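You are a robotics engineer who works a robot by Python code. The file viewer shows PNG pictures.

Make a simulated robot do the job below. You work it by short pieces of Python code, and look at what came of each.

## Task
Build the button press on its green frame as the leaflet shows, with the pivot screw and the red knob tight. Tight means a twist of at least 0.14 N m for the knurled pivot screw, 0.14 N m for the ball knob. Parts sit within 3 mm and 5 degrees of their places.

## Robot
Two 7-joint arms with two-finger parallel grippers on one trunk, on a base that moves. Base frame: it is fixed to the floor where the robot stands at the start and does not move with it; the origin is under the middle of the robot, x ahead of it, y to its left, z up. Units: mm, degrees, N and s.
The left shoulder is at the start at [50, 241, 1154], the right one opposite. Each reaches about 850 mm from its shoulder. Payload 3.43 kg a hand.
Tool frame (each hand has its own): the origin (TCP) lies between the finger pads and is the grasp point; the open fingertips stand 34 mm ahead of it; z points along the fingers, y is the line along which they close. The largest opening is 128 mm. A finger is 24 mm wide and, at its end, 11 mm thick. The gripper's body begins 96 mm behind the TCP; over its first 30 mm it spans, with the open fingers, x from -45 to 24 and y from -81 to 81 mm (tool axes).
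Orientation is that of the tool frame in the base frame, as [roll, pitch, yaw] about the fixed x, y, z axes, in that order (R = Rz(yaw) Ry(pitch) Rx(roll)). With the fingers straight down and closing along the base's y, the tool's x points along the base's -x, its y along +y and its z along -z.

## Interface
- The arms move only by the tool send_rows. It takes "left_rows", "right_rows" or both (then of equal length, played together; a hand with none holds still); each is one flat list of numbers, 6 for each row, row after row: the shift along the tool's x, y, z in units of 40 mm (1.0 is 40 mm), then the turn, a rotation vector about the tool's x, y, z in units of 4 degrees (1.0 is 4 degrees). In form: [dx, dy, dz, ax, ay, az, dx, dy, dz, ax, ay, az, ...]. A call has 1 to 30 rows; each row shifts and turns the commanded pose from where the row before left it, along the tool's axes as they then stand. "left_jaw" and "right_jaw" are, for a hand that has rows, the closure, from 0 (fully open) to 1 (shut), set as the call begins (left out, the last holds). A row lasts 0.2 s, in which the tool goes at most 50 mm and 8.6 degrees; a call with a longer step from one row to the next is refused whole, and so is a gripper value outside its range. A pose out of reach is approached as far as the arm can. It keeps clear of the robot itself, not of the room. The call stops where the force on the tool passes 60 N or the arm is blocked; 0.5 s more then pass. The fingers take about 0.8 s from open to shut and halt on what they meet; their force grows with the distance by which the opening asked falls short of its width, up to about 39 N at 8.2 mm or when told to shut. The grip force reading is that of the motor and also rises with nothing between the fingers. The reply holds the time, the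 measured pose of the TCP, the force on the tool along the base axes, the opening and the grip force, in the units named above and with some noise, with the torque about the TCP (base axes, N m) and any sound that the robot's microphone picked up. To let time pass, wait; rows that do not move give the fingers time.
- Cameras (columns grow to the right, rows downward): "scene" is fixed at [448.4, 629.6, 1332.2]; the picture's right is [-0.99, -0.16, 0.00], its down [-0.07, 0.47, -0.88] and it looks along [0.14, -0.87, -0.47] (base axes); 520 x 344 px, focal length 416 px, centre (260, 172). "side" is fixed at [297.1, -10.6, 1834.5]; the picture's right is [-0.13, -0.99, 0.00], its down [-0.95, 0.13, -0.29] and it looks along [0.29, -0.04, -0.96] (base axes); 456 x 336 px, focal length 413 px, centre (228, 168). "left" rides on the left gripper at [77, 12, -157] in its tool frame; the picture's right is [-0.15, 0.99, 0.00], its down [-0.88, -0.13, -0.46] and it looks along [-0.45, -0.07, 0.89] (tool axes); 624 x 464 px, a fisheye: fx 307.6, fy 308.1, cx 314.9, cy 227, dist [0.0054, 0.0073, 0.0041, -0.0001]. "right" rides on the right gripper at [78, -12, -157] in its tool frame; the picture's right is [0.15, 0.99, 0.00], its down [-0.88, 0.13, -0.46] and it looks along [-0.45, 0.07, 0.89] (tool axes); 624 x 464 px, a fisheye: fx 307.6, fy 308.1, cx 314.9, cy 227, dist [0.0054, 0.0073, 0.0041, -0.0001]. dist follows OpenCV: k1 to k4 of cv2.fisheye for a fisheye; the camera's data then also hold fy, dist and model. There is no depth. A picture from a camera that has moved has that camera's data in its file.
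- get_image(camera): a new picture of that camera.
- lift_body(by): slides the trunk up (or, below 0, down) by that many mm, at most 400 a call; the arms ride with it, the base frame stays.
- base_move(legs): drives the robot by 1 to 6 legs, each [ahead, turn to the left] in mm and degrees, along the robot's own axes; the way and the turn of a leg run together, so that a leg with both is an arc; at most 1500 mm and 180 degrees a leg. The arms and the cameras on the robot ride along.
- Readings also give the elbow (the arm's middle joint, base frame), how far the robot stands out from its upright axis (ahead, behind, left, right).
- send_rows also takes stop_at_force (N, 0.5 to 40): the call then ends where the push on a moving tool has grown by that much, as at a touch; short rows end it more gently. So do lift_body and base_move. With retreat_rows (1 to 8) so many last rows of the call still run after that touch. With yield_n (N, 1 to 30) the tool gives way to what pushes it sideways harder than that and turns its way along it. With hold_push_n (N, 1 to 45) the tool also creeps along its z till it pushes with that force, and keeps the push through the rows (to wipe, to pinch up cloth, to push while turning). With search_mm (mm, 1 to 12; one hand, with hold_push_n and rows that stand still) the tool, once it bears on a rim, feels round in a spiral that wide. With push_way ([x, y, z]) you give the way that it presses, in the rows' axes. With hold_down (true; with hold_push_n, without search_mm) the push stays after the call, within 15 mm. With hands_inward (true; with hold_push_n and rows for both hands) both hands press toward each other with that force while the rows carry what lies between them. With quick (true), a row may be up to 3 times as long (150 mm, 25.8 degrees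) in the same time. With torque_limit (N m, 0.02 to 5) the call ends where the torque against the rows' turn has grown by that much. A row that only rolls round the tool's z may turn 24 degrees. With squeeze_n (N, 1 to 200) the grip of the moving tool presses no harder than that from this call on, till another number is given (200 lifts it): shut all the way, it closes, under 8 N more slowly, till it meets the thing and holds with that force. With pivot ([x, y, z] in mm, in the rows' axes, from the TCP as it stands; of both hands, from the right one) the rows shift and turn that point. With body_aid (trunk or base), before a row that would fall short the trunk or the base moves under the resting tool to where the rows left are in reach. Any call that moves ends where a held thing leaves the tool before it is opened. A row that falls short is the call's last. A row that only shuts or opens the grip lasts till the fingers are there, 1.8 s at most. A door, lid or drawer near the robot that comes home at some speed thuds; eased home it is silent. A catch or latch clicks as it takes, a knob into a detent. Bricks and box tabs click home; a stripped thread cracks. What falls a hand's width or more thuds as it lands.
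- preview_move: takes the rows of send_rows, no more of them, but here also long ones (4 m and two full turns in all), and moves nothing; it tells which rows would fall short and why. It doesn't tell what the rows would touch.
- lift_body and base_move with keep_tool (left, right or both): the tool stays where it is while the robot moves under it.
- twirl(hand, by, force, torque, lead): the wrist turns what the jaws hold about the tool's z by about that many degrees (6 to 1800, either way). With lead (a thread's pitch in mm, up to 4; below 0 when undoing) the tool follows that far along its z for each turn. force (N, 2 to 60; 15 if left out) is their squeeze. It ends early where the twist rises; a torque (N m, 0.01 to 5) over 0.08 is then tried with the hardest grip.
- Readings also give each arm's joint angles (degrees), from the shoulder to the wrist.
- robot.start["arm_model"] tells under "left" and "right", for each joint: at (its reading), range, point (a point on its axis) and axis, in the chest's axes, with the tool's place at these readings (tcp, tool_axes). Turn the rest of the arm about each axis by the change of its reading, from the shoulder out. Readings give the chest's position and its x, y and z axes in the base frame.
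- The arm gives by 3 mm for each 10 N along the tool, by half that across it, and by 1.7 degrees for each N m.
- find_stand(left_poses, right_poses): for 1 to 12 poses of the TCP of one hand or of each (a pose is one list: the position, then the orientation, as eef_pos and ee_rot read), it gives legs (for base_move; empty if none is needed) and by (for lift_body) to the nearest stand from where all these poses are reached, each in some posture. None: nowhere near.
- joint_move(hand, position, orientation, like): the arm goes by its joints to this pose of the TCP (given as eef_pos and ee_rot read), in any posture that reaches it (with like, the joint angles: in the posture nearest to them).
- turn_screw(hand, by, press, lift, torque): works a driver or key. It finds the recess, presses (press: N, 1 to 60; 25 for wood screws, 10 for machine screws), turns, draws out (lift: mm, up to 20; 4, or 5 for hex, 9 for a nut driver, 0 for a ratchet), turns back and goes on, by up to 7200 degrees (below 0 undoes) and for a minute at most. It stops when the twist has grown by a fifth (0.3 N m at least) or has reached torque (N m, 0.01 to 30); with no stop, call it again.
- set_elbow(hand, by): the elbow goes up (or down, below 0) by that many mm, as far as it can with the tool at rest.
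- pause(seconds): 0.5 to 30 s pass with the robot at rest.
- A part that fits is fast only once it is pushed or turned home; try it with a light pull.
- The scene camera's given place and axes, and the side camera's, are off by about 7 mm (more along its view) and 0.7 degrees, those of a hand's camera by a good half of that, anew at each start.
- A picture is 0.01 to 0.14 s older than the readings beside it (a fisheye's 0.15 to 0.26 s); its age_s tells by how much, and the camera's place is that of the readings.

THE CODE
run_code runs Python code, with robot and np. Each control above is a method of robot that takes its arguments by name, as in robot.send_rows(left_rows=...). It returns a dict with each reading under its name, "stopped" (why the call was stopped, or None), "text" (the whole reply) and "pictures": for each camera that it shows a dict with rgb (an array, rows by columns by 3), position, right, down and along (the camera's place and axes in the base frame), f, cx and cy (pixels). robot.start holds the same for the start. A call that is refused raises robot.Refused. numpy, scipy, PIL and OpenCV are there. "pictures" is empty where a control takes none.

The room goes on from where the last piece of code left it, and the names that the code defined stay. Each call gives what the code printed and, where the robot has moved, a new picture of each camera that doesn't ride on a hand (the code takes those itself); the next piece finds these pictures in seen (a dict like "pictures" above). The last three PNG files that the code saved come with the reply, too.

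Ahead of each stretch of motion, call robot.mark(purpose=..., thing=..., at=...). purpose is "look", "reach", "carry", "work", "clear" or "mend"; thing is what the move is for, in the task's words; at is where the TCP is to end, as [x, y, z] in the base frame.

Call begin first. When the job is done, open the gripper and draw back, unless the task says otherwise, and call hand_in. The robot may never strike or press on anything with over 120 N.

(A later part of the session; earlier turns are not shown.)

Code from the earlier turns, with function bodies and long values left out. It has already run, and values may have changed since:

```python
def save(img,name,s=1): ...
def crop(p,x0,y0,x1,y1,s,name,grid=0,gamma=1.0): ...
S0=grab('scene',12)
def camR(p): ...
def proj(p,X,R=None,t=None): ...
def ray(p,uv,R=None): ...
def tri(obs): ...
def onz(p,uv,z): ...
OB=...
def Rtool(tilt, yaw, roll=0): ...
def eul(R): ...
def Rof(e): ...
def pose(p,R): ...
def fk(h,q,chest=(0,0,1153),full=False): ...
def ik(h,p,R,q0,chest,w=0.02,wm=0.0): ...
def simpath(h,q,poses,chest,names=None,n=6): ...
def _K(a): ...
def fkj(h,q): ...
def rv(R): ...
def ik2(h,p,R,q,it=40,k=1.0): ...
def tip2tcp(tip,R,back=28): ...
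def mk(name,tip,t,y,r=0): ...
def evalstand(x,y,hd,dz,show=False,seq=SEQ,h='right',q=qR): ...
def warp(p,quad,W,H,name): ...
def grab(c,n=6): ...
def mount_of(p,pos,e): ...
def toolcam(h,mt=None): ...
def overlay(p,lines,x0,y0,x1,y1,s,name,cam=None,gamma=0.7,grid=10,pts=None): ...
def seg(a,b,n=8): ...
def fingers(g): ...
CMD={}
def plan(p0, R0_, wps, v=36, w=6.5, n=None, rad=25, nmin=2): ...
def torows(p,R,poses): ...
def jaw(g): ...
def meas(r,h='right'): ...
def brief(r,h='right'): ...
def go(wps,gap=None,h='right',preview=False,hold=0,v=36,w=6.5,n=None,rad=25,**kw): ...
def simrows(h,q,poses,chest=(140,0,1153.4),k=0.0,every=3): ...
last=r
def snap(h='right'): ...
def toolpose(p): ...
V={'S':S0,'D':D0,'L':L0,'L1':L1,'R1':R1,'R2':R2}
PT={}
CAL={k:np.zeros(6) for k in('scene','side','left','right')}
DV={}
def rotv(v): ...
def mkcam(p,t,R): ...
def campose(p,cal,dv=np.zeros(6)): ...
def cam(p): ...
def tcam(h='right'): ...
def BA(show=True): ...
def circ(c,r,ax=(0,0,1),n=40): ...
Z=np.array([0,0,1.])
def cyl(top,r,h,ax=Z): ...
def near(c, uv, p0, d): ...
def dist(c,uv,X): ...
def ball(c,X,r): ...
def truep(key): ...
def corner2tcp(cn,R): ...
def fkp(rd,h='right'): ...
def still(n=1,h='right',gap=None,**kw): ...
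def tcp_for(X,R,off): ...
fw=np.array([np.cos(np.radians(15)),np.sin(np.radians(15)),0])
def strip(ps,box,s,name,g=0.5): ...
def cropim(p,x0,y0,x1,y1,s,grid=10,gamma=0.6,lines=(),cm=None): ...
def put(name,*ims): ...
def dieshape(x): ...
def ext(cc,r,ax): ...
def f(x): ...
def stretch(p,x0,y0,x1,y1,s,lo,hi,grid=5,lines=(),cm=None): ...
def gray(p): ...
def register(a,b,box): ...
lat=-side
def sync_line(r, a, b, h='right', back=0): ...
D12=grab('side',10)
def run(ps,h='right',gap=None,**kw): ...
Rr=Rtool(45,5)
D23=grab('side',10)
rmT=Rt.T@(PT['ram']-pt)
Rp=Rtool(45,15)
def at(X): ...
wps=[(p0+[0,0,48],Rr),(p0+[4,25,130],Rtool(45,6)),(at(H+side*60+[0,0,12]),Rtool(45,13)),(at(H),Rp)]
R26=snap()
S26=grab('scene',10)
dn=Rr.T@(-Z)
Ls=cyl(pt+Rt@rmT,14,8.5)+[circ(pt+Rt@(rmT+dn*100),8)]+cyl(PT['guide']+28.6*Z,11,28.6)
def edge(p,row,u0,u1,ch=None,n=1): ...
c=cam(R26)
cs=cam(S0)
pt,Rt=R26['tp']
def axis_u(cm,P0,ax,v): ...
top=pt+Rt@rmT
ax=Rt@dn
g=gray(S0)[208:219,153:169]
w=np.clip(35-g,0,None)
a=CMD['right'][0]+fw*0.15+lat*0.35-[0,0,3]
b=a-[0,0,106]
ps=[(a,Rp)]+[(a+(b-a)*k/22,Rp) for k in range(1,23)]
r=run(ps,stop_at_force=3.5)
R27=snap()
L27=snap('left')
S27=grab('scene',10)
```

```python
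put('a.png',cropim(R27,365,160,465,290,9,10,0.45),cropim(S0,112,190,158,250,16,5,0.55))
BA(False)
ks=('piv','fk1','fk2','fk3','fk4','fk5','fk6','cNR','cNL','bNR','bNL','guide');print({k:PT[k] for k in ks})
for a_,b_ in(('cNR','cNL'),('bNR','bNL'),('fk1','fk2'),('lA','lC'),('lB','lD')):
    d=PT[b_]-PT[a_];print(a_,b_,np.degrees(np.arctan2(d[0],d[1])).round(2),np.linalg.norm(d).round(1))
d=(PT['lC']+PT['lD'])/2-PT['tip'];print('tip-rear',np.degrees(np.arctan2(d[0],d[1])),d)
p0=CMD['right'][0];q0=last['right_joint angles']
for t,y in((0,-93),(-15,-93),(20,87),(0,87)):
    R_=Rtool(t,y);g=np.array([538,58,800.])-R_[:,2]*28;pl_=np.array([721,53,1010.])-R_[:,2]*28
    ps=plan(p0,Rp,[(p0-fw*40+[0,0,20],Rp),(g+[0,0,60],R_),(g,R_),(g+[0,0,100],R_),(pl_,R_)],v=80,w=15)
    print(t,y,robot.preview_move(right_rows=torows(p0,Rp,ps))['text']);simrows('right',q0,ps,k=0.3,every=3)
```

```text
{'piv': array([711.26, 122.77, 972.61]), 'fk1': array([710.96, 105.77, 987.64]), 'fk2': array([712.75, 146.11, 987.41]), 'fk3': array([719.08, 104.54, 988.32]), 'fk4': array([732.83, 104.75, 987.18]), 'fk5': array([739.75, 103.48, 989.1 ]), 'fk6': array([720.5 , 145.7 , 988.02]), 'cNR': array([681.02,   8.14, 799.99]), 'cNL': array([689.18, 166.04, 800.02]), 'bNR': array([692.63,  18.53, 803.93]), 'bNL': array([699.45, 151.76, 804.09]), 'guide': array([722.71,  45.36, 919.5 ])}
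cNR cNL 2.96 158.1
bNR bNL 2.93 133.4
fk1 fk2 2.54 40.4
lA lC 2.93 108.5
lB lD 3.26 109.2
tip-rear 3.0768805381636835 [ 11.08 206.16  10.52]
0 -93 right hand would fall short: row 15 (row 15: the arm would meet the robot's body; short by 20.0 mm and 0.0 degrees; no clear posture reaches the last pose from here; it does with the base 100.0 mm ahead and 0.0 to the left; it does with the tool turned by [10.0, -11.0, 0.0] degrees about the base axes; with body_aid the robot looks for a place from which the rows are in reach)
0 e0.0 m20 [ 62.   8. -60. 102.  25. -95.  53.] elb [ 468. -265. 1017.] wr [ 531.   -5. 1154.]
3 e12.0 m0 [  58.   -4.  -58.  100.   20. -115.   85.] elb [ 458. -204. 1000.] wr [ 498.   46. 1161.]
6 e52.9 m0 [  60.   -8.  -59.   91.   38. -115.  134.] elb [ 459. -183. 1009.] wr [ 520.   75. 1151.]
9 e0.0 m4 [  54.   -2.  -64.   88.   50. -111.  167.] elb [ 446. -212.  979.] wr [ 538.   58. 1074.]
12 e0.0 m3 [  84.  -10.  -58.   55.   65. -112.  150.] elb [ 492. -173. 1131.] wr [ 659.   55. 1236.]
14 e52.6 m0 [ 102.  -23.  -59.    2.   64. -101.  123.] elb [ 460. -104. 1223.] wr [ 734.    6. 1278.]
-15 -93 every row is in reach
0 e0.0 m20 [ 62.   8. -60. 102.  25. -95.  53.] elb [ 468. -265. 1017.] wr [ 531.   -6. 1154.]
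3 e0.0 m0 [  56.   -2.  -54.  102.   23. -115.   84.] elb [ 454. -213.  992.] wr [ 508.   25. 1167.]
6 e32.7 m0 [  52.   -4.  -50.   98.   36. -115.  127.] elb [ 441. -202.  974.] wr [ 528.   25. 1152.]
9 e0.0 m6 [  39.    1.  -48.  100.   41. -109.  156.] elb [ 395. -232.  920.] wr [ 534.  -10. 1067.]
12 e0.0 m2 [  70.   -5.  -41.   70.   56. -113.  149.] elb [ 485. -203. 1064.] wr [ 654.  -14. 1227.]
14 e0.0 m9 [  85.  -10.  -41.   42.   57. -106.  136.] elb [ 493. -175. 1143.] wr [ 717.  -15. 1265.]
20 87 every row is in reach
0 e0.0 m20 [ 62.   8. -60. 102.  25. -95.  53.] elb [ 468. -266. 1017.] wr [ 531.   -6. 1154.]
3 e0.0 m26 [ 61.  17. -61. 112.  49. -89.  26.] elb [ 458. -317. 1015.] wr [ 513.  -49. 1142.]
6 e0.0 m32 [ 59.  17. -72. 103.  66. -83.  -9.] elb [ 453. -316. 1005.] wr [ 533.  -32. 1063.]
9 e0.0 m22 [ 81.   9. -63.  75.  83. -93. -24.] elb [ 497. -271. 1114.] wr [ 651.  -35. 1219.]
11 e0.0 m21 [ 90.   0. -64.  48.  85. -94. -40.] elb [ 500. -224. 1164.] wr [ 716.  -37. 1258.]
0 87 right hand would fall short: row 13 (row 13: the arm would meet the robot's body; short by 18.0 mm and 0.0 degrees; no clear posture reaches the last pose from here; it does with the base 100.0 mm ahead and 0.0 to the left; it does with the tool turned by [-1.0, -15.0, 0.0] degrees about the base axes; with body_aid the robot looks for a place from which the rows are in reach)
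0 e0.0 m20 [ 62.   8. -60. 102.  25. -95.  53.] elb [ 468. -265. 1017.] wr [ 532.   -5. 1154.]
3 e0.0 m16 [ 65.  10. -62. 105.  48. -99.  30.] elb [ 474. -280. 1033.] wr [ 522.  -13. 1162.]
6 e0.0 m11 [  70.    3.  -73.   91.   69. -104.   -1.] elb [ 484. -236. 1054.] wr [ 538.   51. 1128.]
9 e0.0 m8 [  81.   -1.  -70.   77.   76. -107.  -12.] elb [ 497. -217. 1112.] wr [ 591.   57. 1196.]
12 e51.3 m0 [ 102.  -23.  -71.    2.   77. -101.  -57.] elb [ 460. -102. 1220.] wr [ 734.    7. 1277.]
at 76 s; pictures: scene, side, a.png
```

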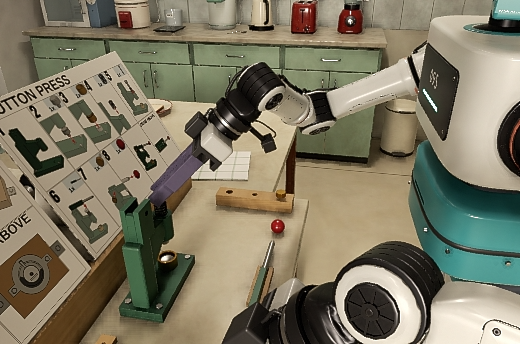

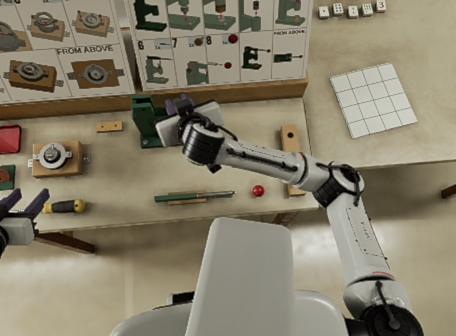

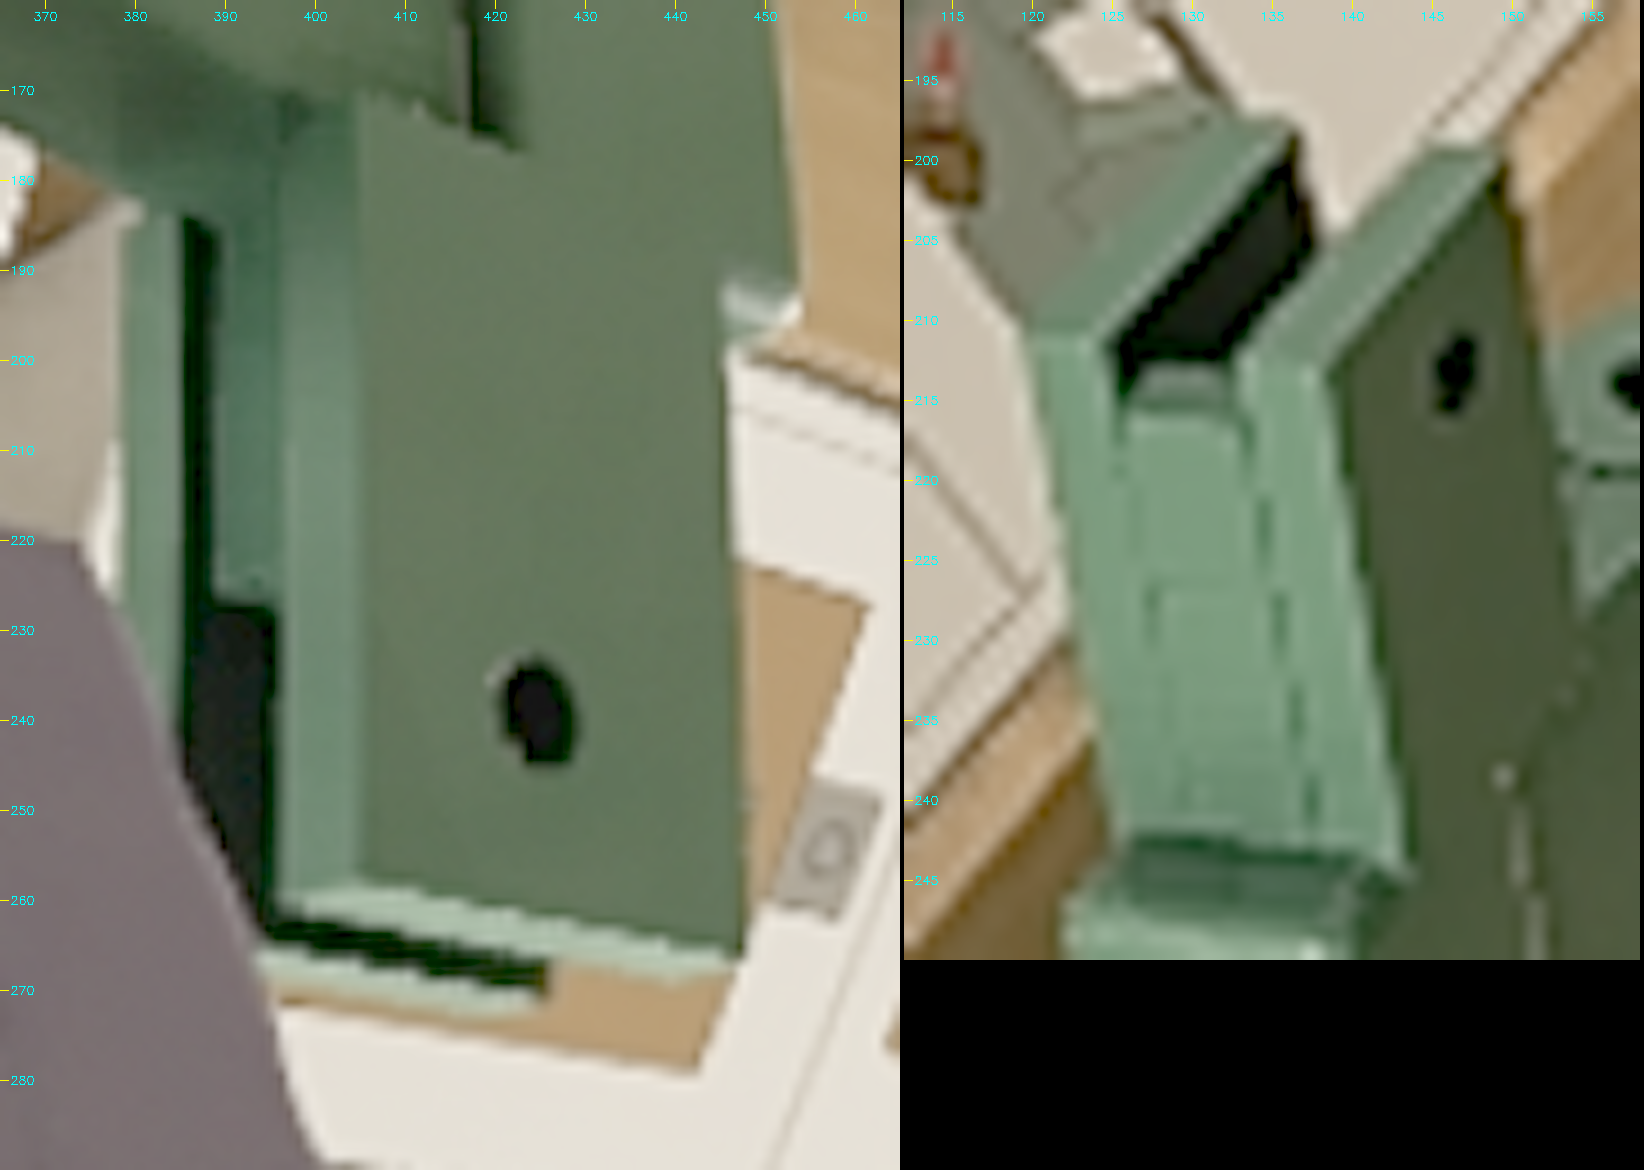

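```python
CMD['right']=(np.array([CMD['right'][0][0],CMD['right'][0][1],978.0]),Rp)
bk=np.array([np.sin(np.radians(2.97)),np.cos(np.radians(2.97)),0]);nr=np.array([bk[1],-bk[0],0])
Rl=Rtool(17,90-3.05)
rearC=(PT['lC']+PT['lD'])/2;frontC=(PT['lA']+PT['lB'])/2
cn=rearC-bk*90;cn[0]=np.interp(cn[1],[frontC[1],rearC[1]],[frontC[0],rearC[0]]);cn[2]=796
gL=corner2tcp(cn,Rl);p0=CMD['right'][0];print(cn,gL)
wps=[(p0-fw*42+[0,0,20],Rp),(p0-fw*95+[0,5,0],Rtool(36,40)),(gL+[10,0,62],Rtool(19,82)),(gL+[0,0,32],Rl)]
print(go(wps,preview=True,v=32))
robot.mark(purpose='clear',thing='ram',at=[float(x) for x in wps[0][0]])
r=still(1,gap=42)
robot.mark(purpose='reach',thing='lever',at=[float(x) for x in gL])
r=go(wps,v=32,hold=2,rad=20)
R28=snap();L28=snap('left');S28=grab('scene',10);D28=grab('side',10);c=cam(R28)
Ls=[np.array([PT[k] for k in('lA','lB','lD','lC','lA')])]
put('a.png',cropim(R28,230,20,420,330,4,10,0.6,Ls+[circ(PT['tip'],4,bk)],c),cropim(S28,135,175,195,255,10,10,0.6))
```

```text
[537.76  51.42 796.  ] [537.85  52.95 832.02]
every row is in reach
right t 76.9 stop None pos [708.6  42.8 979.1] meas-cmd [0.27 0.92 1.1 ] [ 0.23 -0.04  0.01] F [-0.3, -0.6, -0.3] T [0.04, 0.01, 0.02] gap 42.1 grip 0.1 q [61.6, 6.7, -59.4, 97.9, 24.0, -91.4, 51.4] chest [139.2, -0.6, 1154.2]
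{"right joints allow a turn about the tool's z of": [120.0, -280.0]}
right t 80.7 stop None pos [538.2  51.9 866.1] meas-cmd [ 0.35 -1.05  2.08] [ 0.11  0.19 -0.19] F [-1.1, -0.8, -0.6] T [-0.02, -0.01, 0.02] gap 42.1 grip 0.1 q [57.6, 12.5, -65.6, 101.7, 63.5, -93.3, -9.2] chest [139.2, -0.6, 1154.2]
{"right joints allow a turn about the tool's z of": [200.0, -170.0]}
at 81 s; pictures: scene, side, a.png
```

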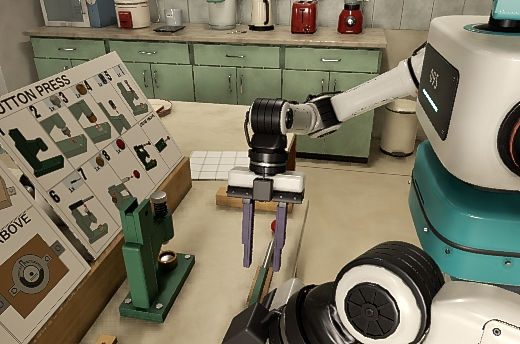

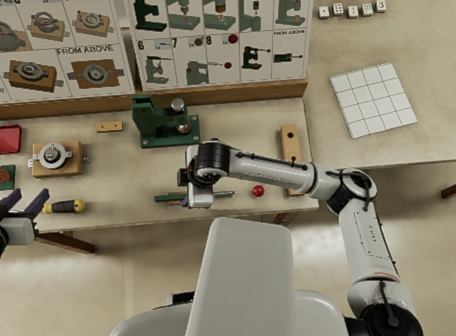

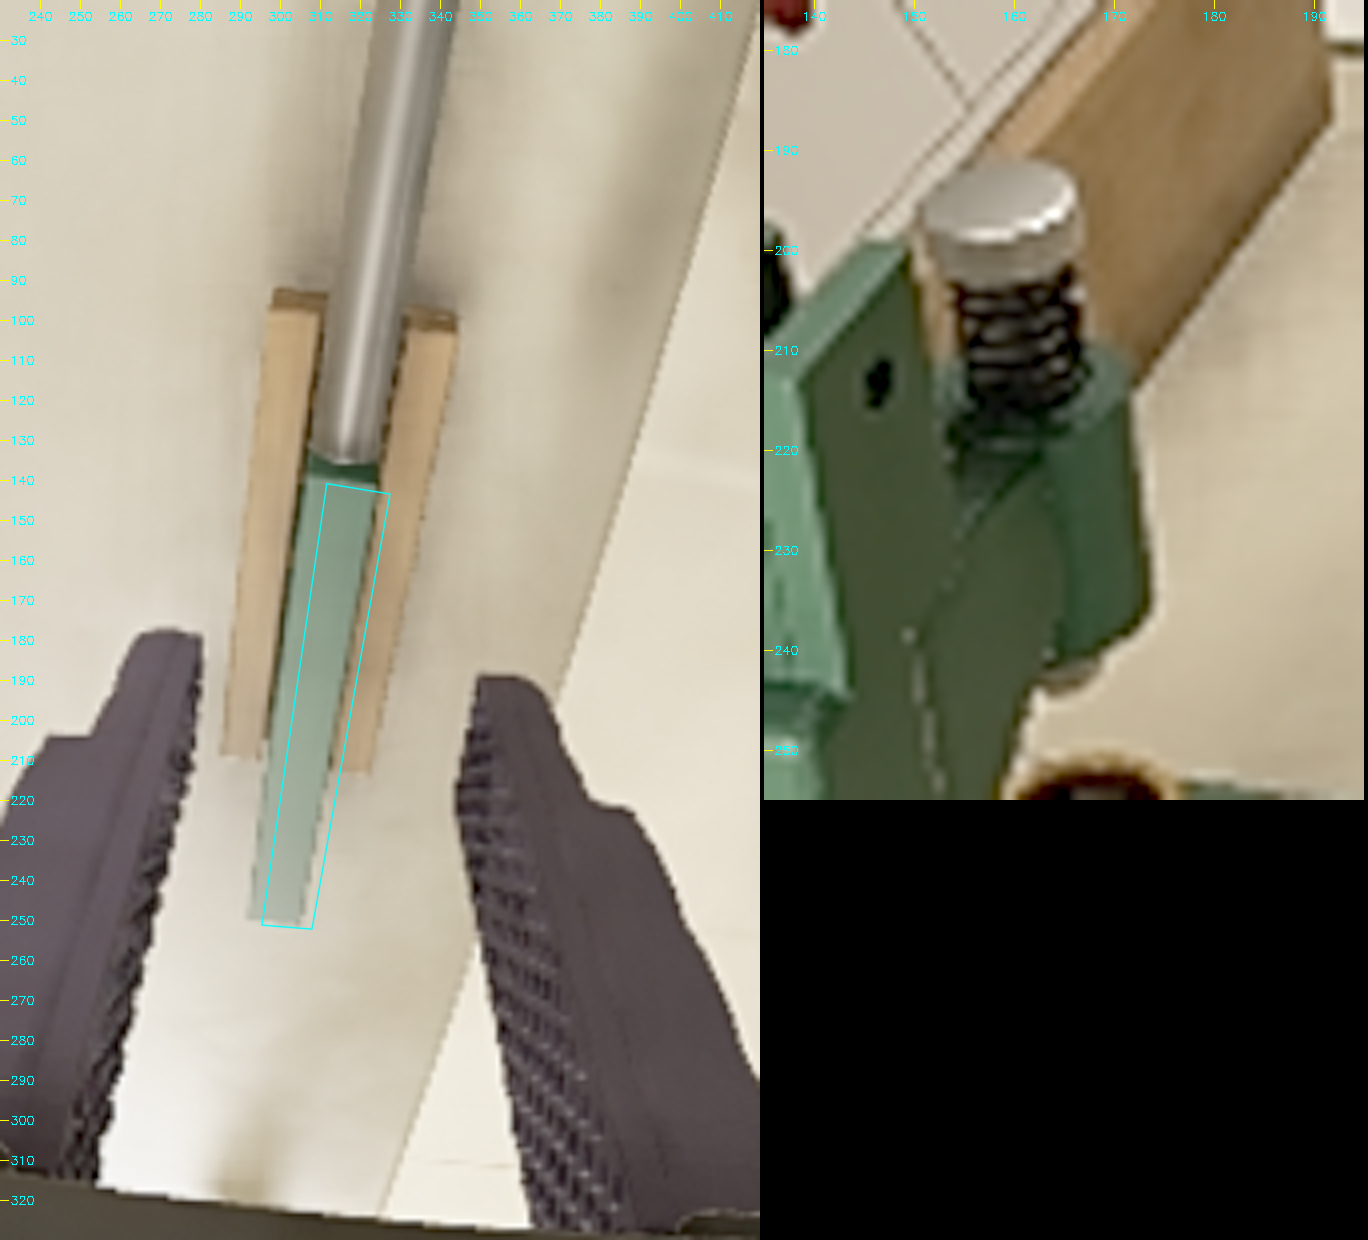

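```python
put('a.png',cropim(R28,0,60,240,330,5,10,0.5,[circ(PT['hole']+21*Z,18.5),circ(PT['bNR'],6),circ(PT['bNL'],6),circ(PT['bFR'],6),np.array([PT['cNR'],PT['cNL']])],c))
put('b.png',cropim(R28,280,125,345,155,12,5,0.5),cropim(R28,275,200,340,260,12,5,0.7))
print([ (k,proj(c,PT[k])[0]) for k in('rI','rO','lA','lB','lC','lD','bNR','bNL','cNR','cNL','sleeve4')])
print('lever in side cam',register(D12,D23,(150,190,240,208)),register(D23,D28,(150,192,182,208)),register(D23,D28,(215,186,240,200)))
```

```text
[('rI', array([314.87, 215.39])), ('rO', array([325.17, 215.81])), ('lA', array([327.51, 143.52])), ('lB', array([311.7 , 140.91])), ('lC', array([307.98, 252.28])), ('lD', array([295.49, 251.28])), ('bNR', array([109.96, 116.76])), ('bNL', array([145.81, 240.6 ])), ('cNR', array([121.91, 100.92])), ('cNL', array([159.8 , 248.18])), ('sleeve4', array([ 79.12, 159.71]))]
lever in side cam [ 0.13 -0.05] [0.09 0.01] [-0.95 -0.22]
at 81 s; pictures: a.png, b.png
```

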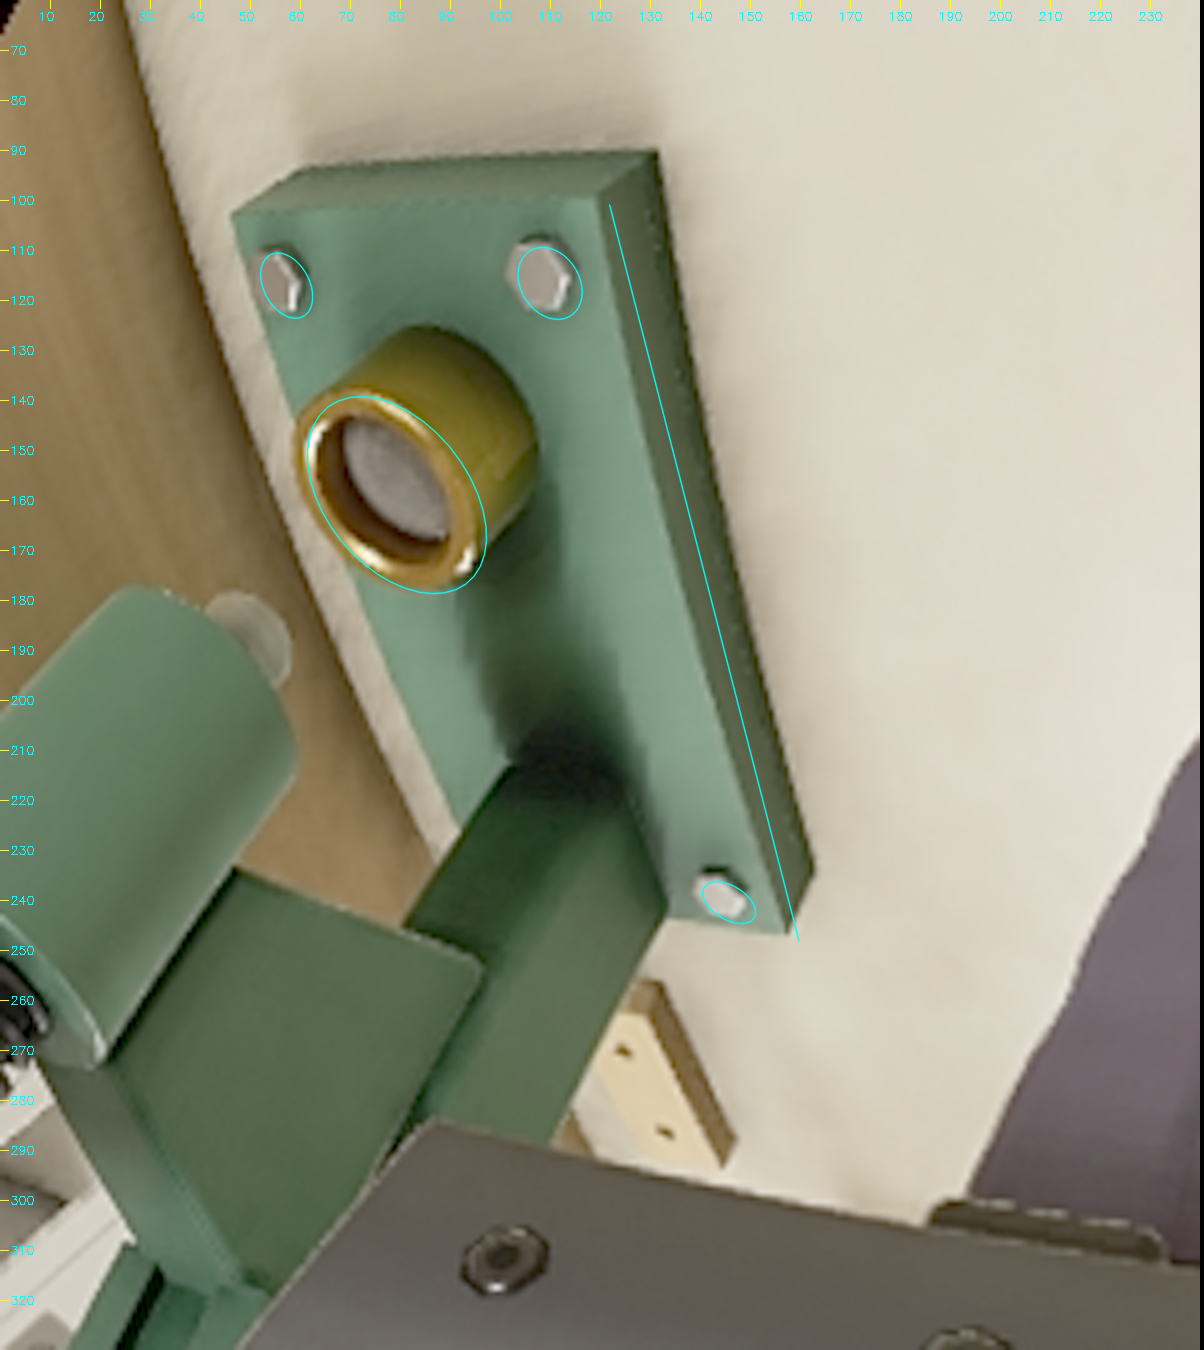

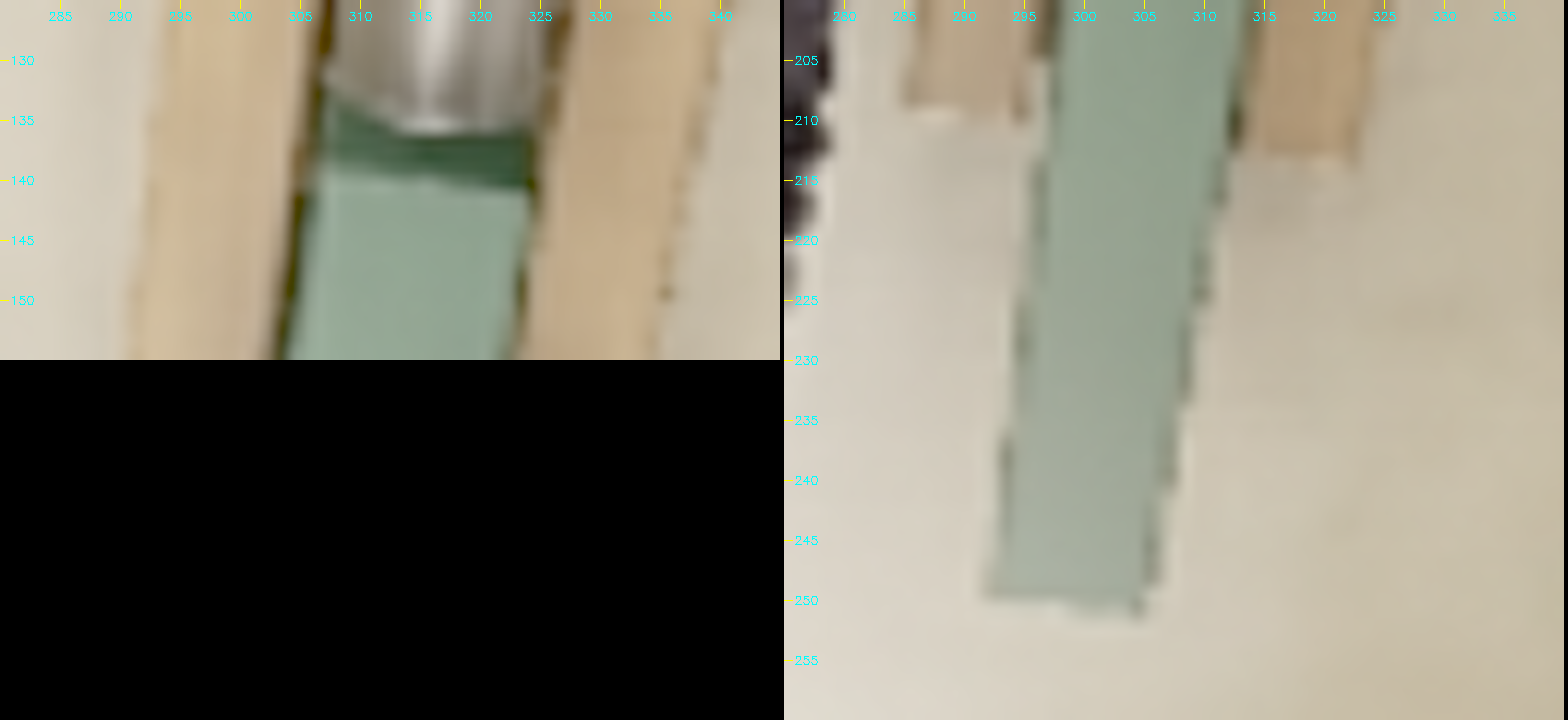

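```python
R28['wc']=0.5;R28['cmd']=(R28['cmd'][0]+[0,0,0.8],None);R28.pop('tp',None)
V['R28']=R28;OB['R28']=dict(lA=(324.3,141),lB=(306.3,138.9),lC=(305.6,251.2),lD=(291.7,249.7),rI=(313,212.6),rO=(323,213.7),bNR=(107.6,115.4),bFR=(55.8,116.6),bNL=(144,239),cNR=(119.3,99.4),cNL=(157.6,246.8),sleeve4=(77.3,158))
BA(True)
pt,Rt=truep('R28');off=pt-CMD['right'][0];print(off,'fk',fk('right',last['right_joint angles'],np.array(last['chest position']))[0]-CMD['right'][0])
for k in('lA','lB','lC','lD','lH','tip'): print(k,Rt.T@(PT[k]-pt))
```

```text
scene [-2.18 10.19  4.31  0.34 -0.13  0.25] [1.96 1.64 1.61 0.11 0.12 0.13]
side [-2.19  0.07  1.37 -0.21  0.15  0.2 ] [3.29 3.36 1.97 0.18 0.18 0.1 ]
left [-1.53  1.52 -3.12 -0.26 -0.18  0.11] [1.27 1.13 0.92 0.14 0.12 0.08]
right [-3.54  1.67  8.19 -0.15  0.04  0.37] [0.33 0.27 0.59 0.08 0.06 0.06]
finger offset 1.0685191600295423
hole [723.95  45.68 799.91] [0.64 0.35 0.42]
guide [723.92  45.71 919.01] [0.64 0.37 0.46]
bNR [693.89  18.88 803.44] [0.63 0.31 0.4 ]
bNL [700.69 152.12 803.62] [0.65 0.45 0.43]
bFR [751.03  15.36 803.39] [0.7  0.33 0.4 ]
piv [712.38 123.14 972.14] [0.67 0.49 0.44]
ram [ 664.12 -230.86  887.7 ] [0.79 0.34 0.47]
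die [ 600.01 -227.53  823.59] [0.83 0.36 0.58]
screw [ 534.92 -224.08  823.9 ] [0.69 0.35 0.62]
sleeve [ 614.59 -159.37  801.02] [0.71 0.4  0.49]
ball [ 530.05 -124.62  793.88] [0.65 0.4  0.61]
spring [590.68  20.84 809.3 ] [0.61 0.38 0.44]
tip [532.79 -64.58 797.15] [0.59 0.36 0.51]
tc [ 470.33 -275.02  776.84] [0.87 1.36 1.74]
cNR [682.32   8.48 799.48] [0.62 0.3  0.4 ]
cNL [690.47 166.43 799.56] [0.65 0.48 0.44]
fk1 [712.07 106.14 987.17] [0.69 0.49 0.44]
fk2 [713.86 146.49 986.95] [0.68 0.53 0.45]
die2 [723.98  45.8  814.17] [0.68 0.42 0.42]
sleeve3 [ 656.75 -111.13  801.09] [0.94 0.39 0.48]
sleeve4 [723.77  45.66 820.74] [0.66 0.39 0.44]
lC [538.32 141.96 807.56] [0.62 0.58 0.55]
lD [549.83 141.73 807.79] [0.64 0.58 0.54]
lA [532.62  33.3  807.93] [0.62 0.39 0.54]
lB [544.    32.71 807.8 ] [0.63 0.39 0.54]
fk3 [720.2  104.92 987.83] [0.88 0.64 0.74]
fk4 [733.94 105.12 986.7 ] [0.82 0.58 0.64]
fk5 [740.86 103.85 988.64] [0.95 0.65 0.77]
fk6 [721.63 146.09 987.53] [0.78 0.65 0.61]
lE [540.25 144.76 783.17] [1.91 2.85 1.76]
lH [538.04 128.07 796.13] [1.72 2.37 1.44]
rI [534.44 110.05 792.94] [0.67 0.69 0.65]
rO [526.07 109.64 793.19] [0.66 0.67 0.65]
S rms 0.29  []
D rms 0.20  []
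L rms 0.27 [ 0.32  0.01 -0.06  0.03 -0.03 -0.02] []
L1 rms 0.28 [-0.54  0.07  0.15 -0.04  0.04 -0.03] []
R1 rms 0.50 [ 0.04  0.29  0.18  0.03 -0.03  0.01] [('bFR', [np.float64(-0.9), np.float64(0.9)]), ('spring', [np.float64(1.3), np.float64(0.3)])]
R2 rms 0.35 [ 0.19 -0.67 -0.51 -0.07  0.01 -0.07] [('fk1', [np.float64(-1.3), np.float64(0.2)])]
R4 rms 0.14 [ 0.37 -0.18 -0.06 -0.    0.02  0.01] []
R5 rms 0.19 [ 0.25  0.2   0.89  0.01 -0.01 -0.01] []
R6 rms 0.31 [-0.24  0.09  0.93  0.04 -0.    0.01] []
R8 rms 0.66 [ 0.24 -0.31  0.19 -0.08  0.02  0.1 ] [('bNL', [np.float64(0.5), np.float64(-1.3)])]
R7 rms 0.22 [ 0.17  0.19  0.12  0.    0.01 -0.  ] []
L8 rms 0.25 [ 0.16 -0.03  0.19 -0.03 -0.01  0.03] []
R9 rms 0.14 [-0.7   0.92 -0.67  0.03  0.    0.  ] []
R10 rms 0.22 [-0.44  0.05 -0.74  0.01 -0.01 -0.01] []
R11 rms 0.30 [-0.21 -0.8  -0.31 -0.   -0.02 -0.01] []
R12 rms 0.26 [ 0.06  0.36  0.32 -0.02  0.02  0.02] []
R13 rms 0.26 [ 0.48  0.01 -1.09  0.04  0.02 -0.02] []
R14 rms 0.31 [-0.09  0.12 -0.1  -0.08 -0.    0.03] []
R16 rms 0.22 [-0.54  0.14 -0.7   0.05  0.02 -0.02] []
R17 rms 0.31 [ 0.14 -0.11 -0.04 -0.    0.   -0.  ] []
R18 rms 0.20 [ 0.42 -0.46 -0.39 -0.02 -0.01 -0.01] []
R19 rms 0.16 [ 0.26 -0.11  0.54  0.03  0.01 -0.01] []
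R21 rms 0.31 [ 0.62 -1.08  0.04 -0.03  0.01  0.  ] []
R23 rms 0.31 [ 0.09  0.14  0.69  0.13 -0.01 -0.  ] []
R24 rms 0.30 [-0.16  0.07 -0.22  0.01  0.02 -0.  ] []
R26 rms 0.31 [-0.08  0.22 -0.2  -0.03 -0.05 -0.  ] []
R28 rms 0.27 [-1.17  0.46  0.8   0.   -0.02 -0.  ] []
F rms 0.48  [(3, [np.float64(-0.4), np.float64(1.0)])]
[-1.52 -0.12  2.51] fk [-0.54 -0.94  1.27]
lA [36.09  2.43 50.22]
lB [36.06 -8.97 50.33]
lC [-67.8    2.95  82.58]
lD [-68.29  -8.56  82.46]
lH [-51.17   2.39  89.43]
tip [132.64  -3.37  31.76]
at 81 s; pictures: none, as the robot has not moved
```

```python
rearC=(PT['lC']+PT['lD'])/2;frontC=(PT['lA']+PT['lB'])/2;ld=(rearC-frontC)/np.linalg.norm(rearC-frontC);print(np.degrees(np.arctan2(ld[0],ld[1])),np.linalg.norm(rearC-frontC))
cn=rearC-ld*90;cn[2]=796
gL=corner2tcp(cn,Rt)-off;print(gL-CMD['right'][0])
r=go([(gL+[0,0,20],Rl),(gL,Rl)],v=14,hold=2,gap=30,rad=6)
R29=snap();c=cam(R29)
put('a.png',cropim(R29,270,110,360,300,6,10,0.6),cropim(R29,0,60,240,330,4,10,0.5))
```

```text
3.031679802557701 108.99813885076905
[  3.17   0.6  -34.51]
right t 82.2 stop None pos [542.   52.2 831.6] meas-cmd [ 0.99 -1.35  2.09] [ 0.11  0.19 -0.19] F [0.4, 0.7, 0.0] T [-0.04, -0.04, 0.0] gap 30.3 grip 0.0 q [54.8, 12.8, -67.7, 99.1, 60.7, -89.5, -11.7] chest [139.2, -0.6, 1154.2]
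{"right joints allow a turn about the tool's z of": [210.0, -170.0]}
at 82 s; pictures: scene, side, a.png
```

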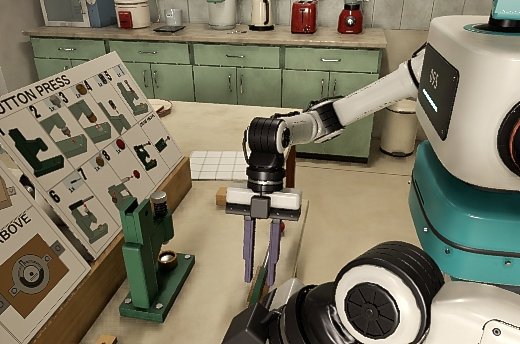

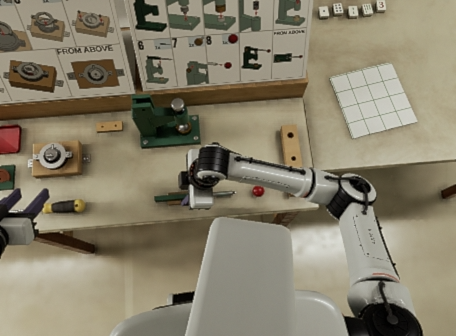

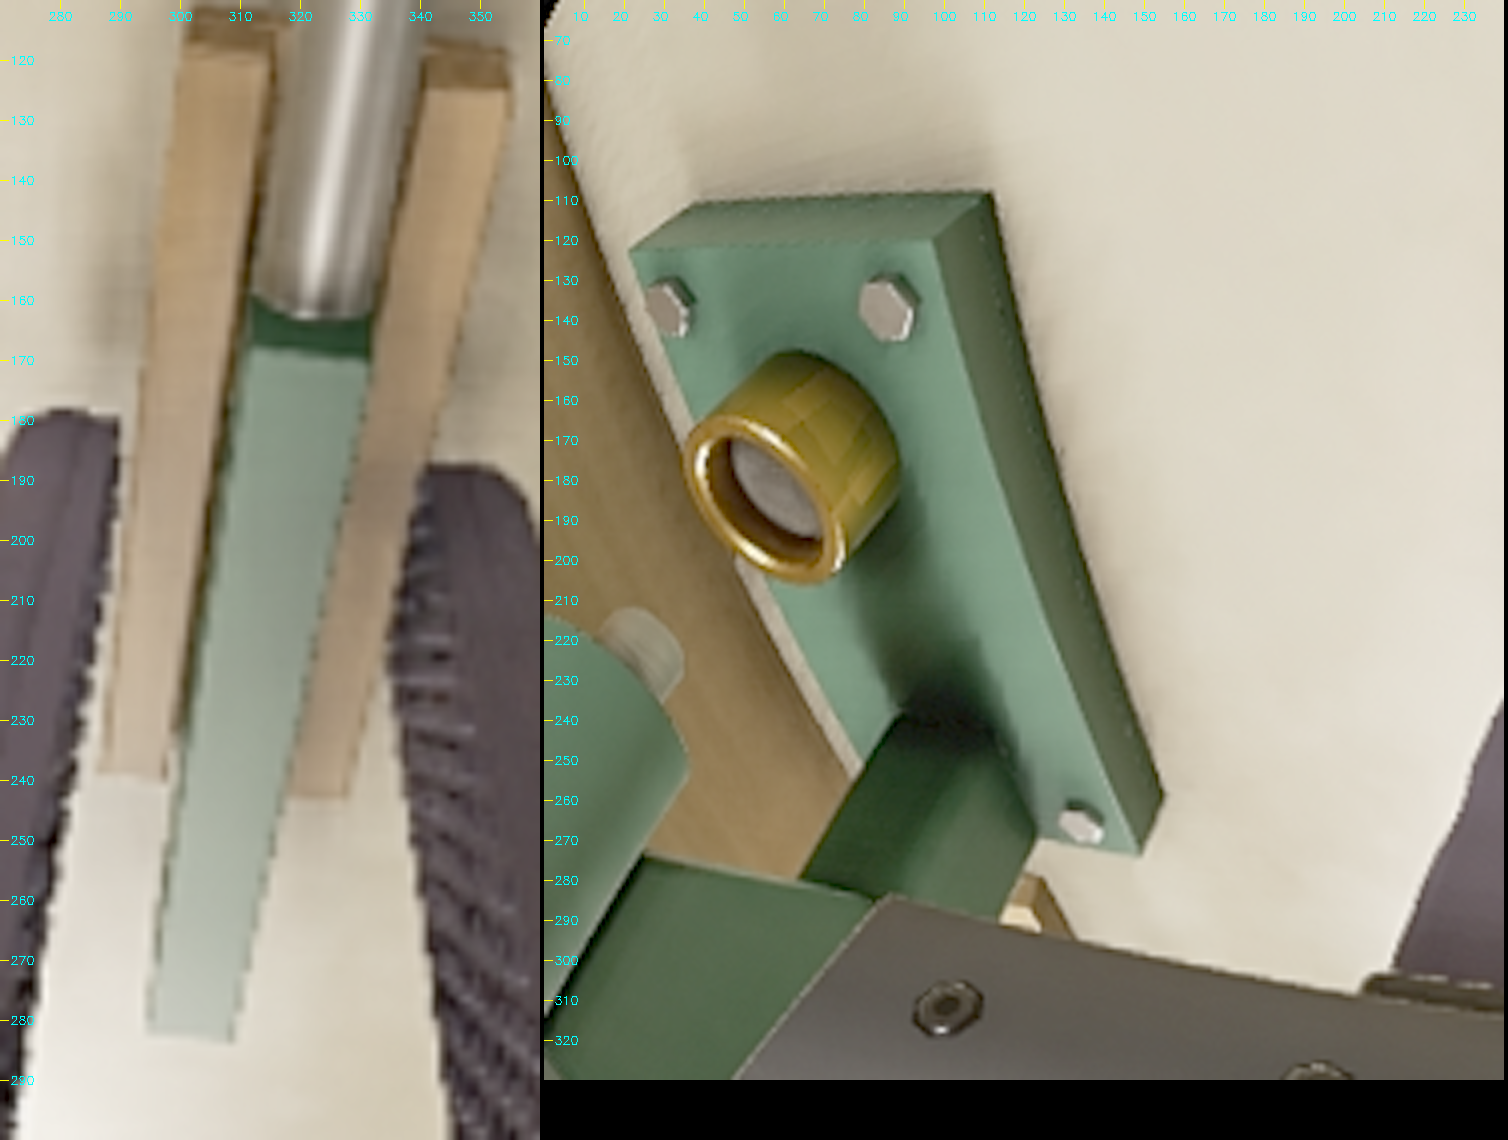

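```python
R29['wc']=0.5;R29['cmd']=(R29['cmd'][0]+[0,0,1.2],None);R29.pop('tp',None)
V['R29']=R29;OB['R29']=dict(lA=(331.6,169.8),lB=(311.3,167.3),lC=(309,283.7),lD=(294,282.2),bNR=(85.8,137.8),bFR=(30.8,137.8),bNL=(134.3,266),cNR=(97,119.3),cNL=(149.2,273.7),sleeve4=(55,185))
BA(False);pt,Rt=truep('R29');print(pt-CMD['right'][0],DV['R29'],CAL['right'])
LT={k:Rt.T@(PT[k]-pt) for k in('lA','lB','lC','lD','lH','tip')};print(LT,'corner',pt+Rt@[12,0,34],PT['rI'])
tc=tcam();print(proj(tc,[[12,-16.2,34],[12,16.2,34]]))
```

```text
[-0.04 -0.05  2.26] [ 0.02  0.38 -0.07 -0.02 -0.01 -0.02] [-3.6   1.58  8.31 -0.16  0.05  0.38]
{'lA': array([26.8 ,  6.92, 16.76]), 'lB': array([26.72, -4.51, 16.88]), 'lC': array([-77.24,   7.65,  48.87]), 'lD': array([-77.83,  -4.08,  48.95]), 'lH': array([-60.61,   6.97,  55.9 ]), 'tip': array([123.37,   1.14,  -1.71])} corner [540.79  52.04 795.74] [534.57 110.09 792.98]
[[289.71 179.73]
 [340.79 186.57]]
at 82 s; pictures: none, as the robot has not moved
```

```python
g=CMD['right'][0]+Rl[:,1]*1.2
r=run([(g,Rl)]*6,gap=0,squeeze_n=38)
R30=snap()
put('a.png',cropim(R30,280,140,350,300,7,10,0.6),cropim(R30,0,60,240,330,4,10,0.5))
print('frame',register(R29,R30,(20,100,160,280)),'front',register(R29,R30,(306,155,336,178)))
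```

```text
right t 83.5 stop None pos [540.4  52.6 831.6] meas-cmd [ 0.59 -1.02  2.09] [ 0.11  0.19 -0.19] F [1.0, -0.6, 0.4] T [0.01, 0.01, 0.02] gap 11.7 grip 38.8 q [54.7, 12.9, -67.7, 99.4, 60.7, -89.5, -11.5] chest [139.2, -0.6, 1154.2]
{"right joints allow a turn about the tool's z of": [210.0, -170.0]}
frame [-1.4  -0.58] front [-2.07 -0.53]
at 84 s; pictures: scene, side, a.png
```

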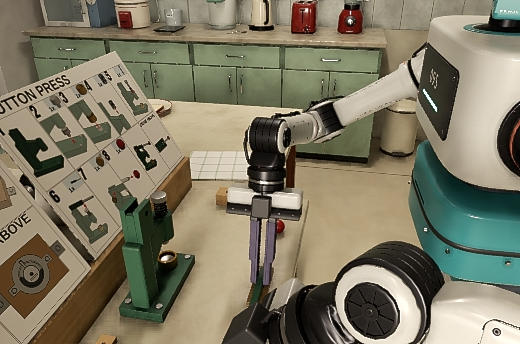

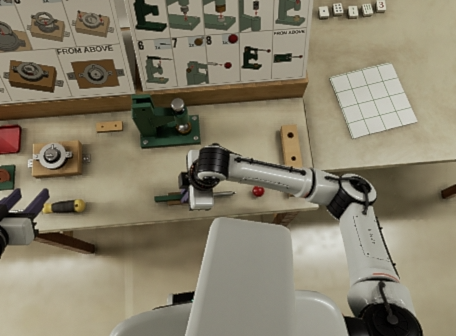

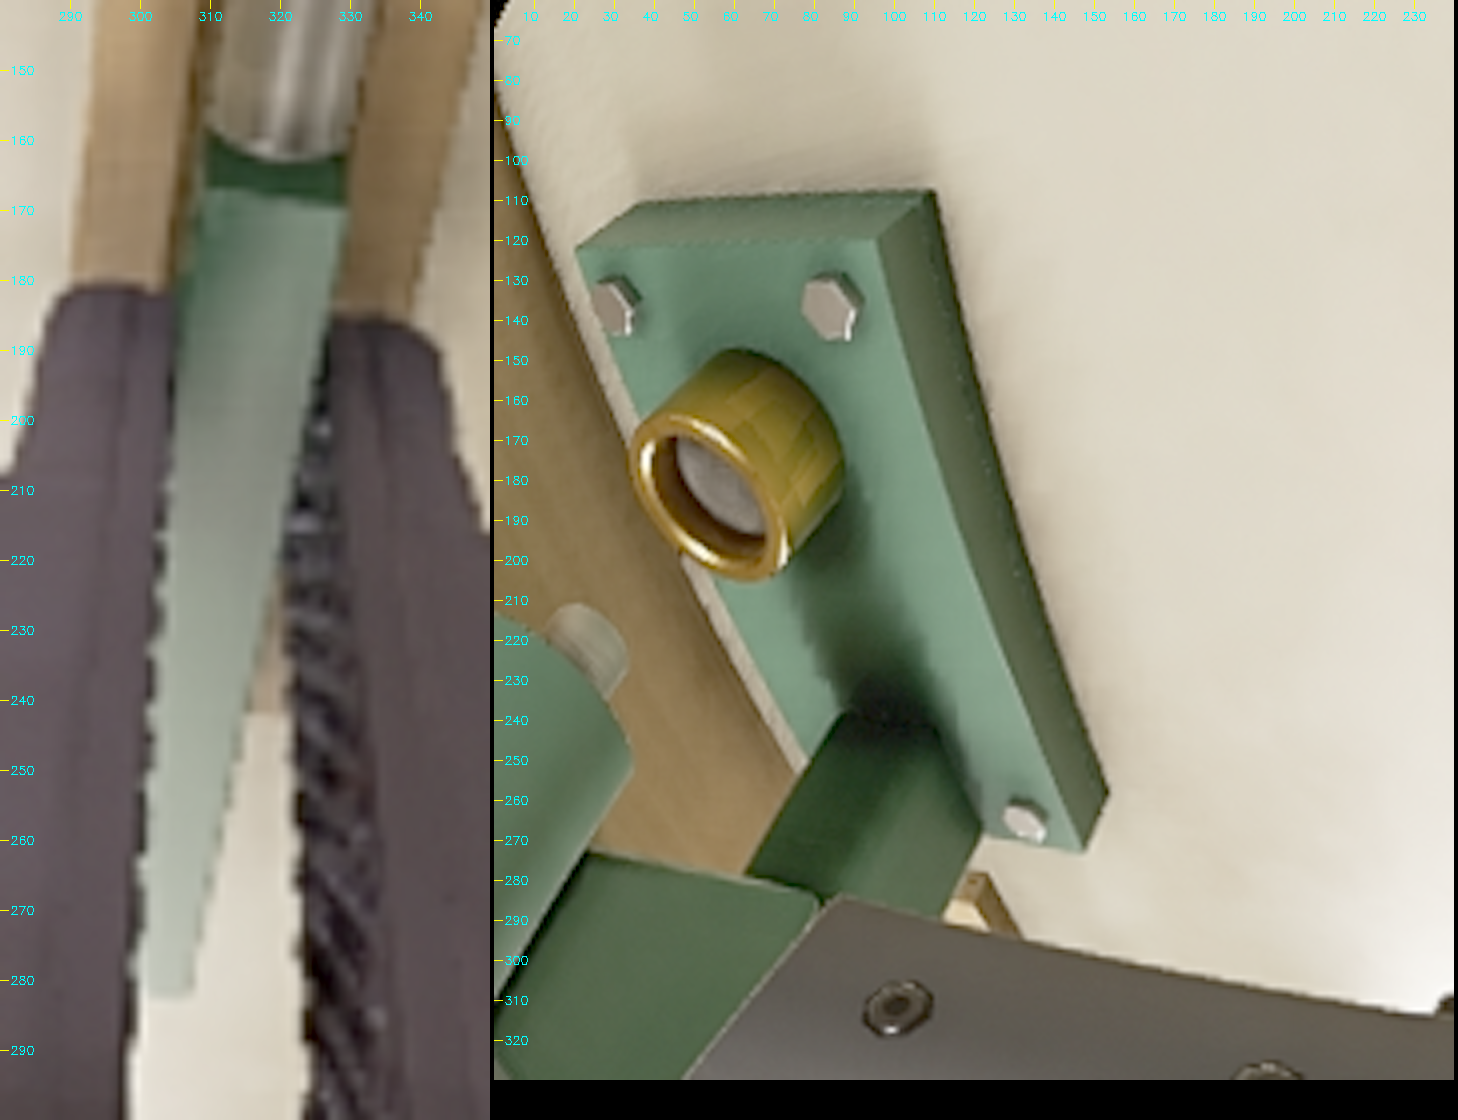

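```python
def onplane(c,uv,P0,n):
    d=ray(c,uv);o=c['position'];return o+d*((P0-o)@n)/(d@n)
rearC=(PT['lC']+PT['lD'])/2;frontC=(PT['lA']+PT['lB'])/2
for k in('R18','R19'):
    c=cam(V[k]);Cn=onplane(c,OB[k]['lC'],PT['lC'],nr)
    for n in('lH','lE','lA'):
        X=onplane(c,OB[k][n],PT['lC'],nr)-Cn;print(k,n,'along %.1f up %.1f'%(X@bk,X[2]))
pt,Rt=truep('R29')
rearT=Rt.T@(rearC-pt);rearT[1]=0.1;upT=Rt.T@Z;alT=Rt.T@bk;print(rearT)
slot0=PT['guide'].copy();slot0[2]=0
print('slot centre off guide line',[(PT[k]-slot0)@nr for k in('fk1','fk3','fk4','fk5','fk6','fk2','piv')],'along',[(PT[k]-slot0)@bk for k in('fk1','fk3','fk4','fk6','fk2','piv')])
```

```text
R18 lH along -14.4 up -11.1
R18 lE along 0.3 up -22.6
R18 lA along -108.4 up 0.1
R19 lH along -14.3 up -10.9
R19 lE along -0.2 up -22.5
R19 lA along -108.6 up 0.5
[-77.53   0.1   48.91]
slot centre off guide line [np.float64(-14.94497172192623), np.float64(-6.764180670238897), np.float64(6.947293345362955), np.float64(13.923106287113466), np.float64(-7.478126636489352), np.float64(-15.253782516821959), np.float64(-15.521278339991479)] along [np.float64(59.72551106524854), np.float64(58.93162613260744), np.float64(59.849897694127804), np.float64(100.12352381002665), np.float64(100.12454960129496), np.float64(76.72905297402397)]
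at 84 s; pictures: none, as the robot has not moved
```

```python
rearF=slot0+bk*91.0-nr*0.2+Z*983.2
Rl2=Rtool(17,90-2.97)
def at(X): return tcp_for(X,Rl2,rearT)-np.array([0,0,1.6])
tg=at(rearF-bk*2.5+Z*33);p0=CMD['right'][0]
wps=[(p0+[0,0,40],Rl),(np.array([610,48,tg[2]-15]),Rl),(tg+[-35,0,10],Rl2),(tg,Rl2)]
print(tg,go(wps,preview=True,v=28))
robot.mark(purpose='carry',thing='lever',at=[float(x) for x in at(rearF)])
r=go(wps,v=28,hold=3,rad=22)
R31=snap();L31=snap('left');S31=grab('scene',12);D31=grab('side',10);print(r.get('right_mean force'))
def leverbox(pt,Rt):
    c0=pt+Rt@rearT;u=Rt@upT;a=Rt@alT;n=Rt[:,1];Ls=[]
    for s in(-6,6): Ls.append(np.array([c0+n*s,c0+n*s-a*109,c0+n*s-a*109-u*22.5,c0+n*s-u*22.5,c0+n*s]))
    Ls.append(np.array([c0-6*n,c0+6*n,c0+6*n-u*22.5,c0-6*n-u*22.5,c0-6*n]));return Ls
def forktop(): return [np.array([slot0+bk*a+nr*(s*w-0.2)+Z*987.2 for a,w in((59.7,6.9),(100.1,6.9),(100.1,14.6),(59.7,14.6),(59.7,6.9))]) for s in(1,-1)]
pt,Rt=toolpose(R31);Ls=leverbox(pt,Rt)+forktop()
put('a.png',cropim(R31,280,140,350,300,7,10,0.6,Ls,cam(R31)),cropim(S31,112,150,172,230,14,5,0.6,Ls,cam(S0)))
put('b.png',cropim(R31,285,200,345,300,10,10,0.5),cropim(S31,112,165,162,230,16,5,0.6))
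```

```text
[ 723.92   45.75 1038.7 ] every row is in reach
right t 87.0 stop None pos [ 724.4   45.8 1040.6] meas-cmd [0.48 0.05 1.9 ] [ 0.09 -0.1  -0.16] F [-1.3, -0.5, -3.1] T [-0.03, 0.02, 0.0] gap 11.7 grip 39.2 q [89.9, -4.5, -57.3, 42.5, 76.6, -98.8, -41.6] chest [139.5, -0.6, 1153.8]
{"right joints allow a turn about the tool's z of": [220.0, -130.0]}
[0.15, -0.09, -2.93]
at 87 s; pictures: scene, side, a.png, b.png
```

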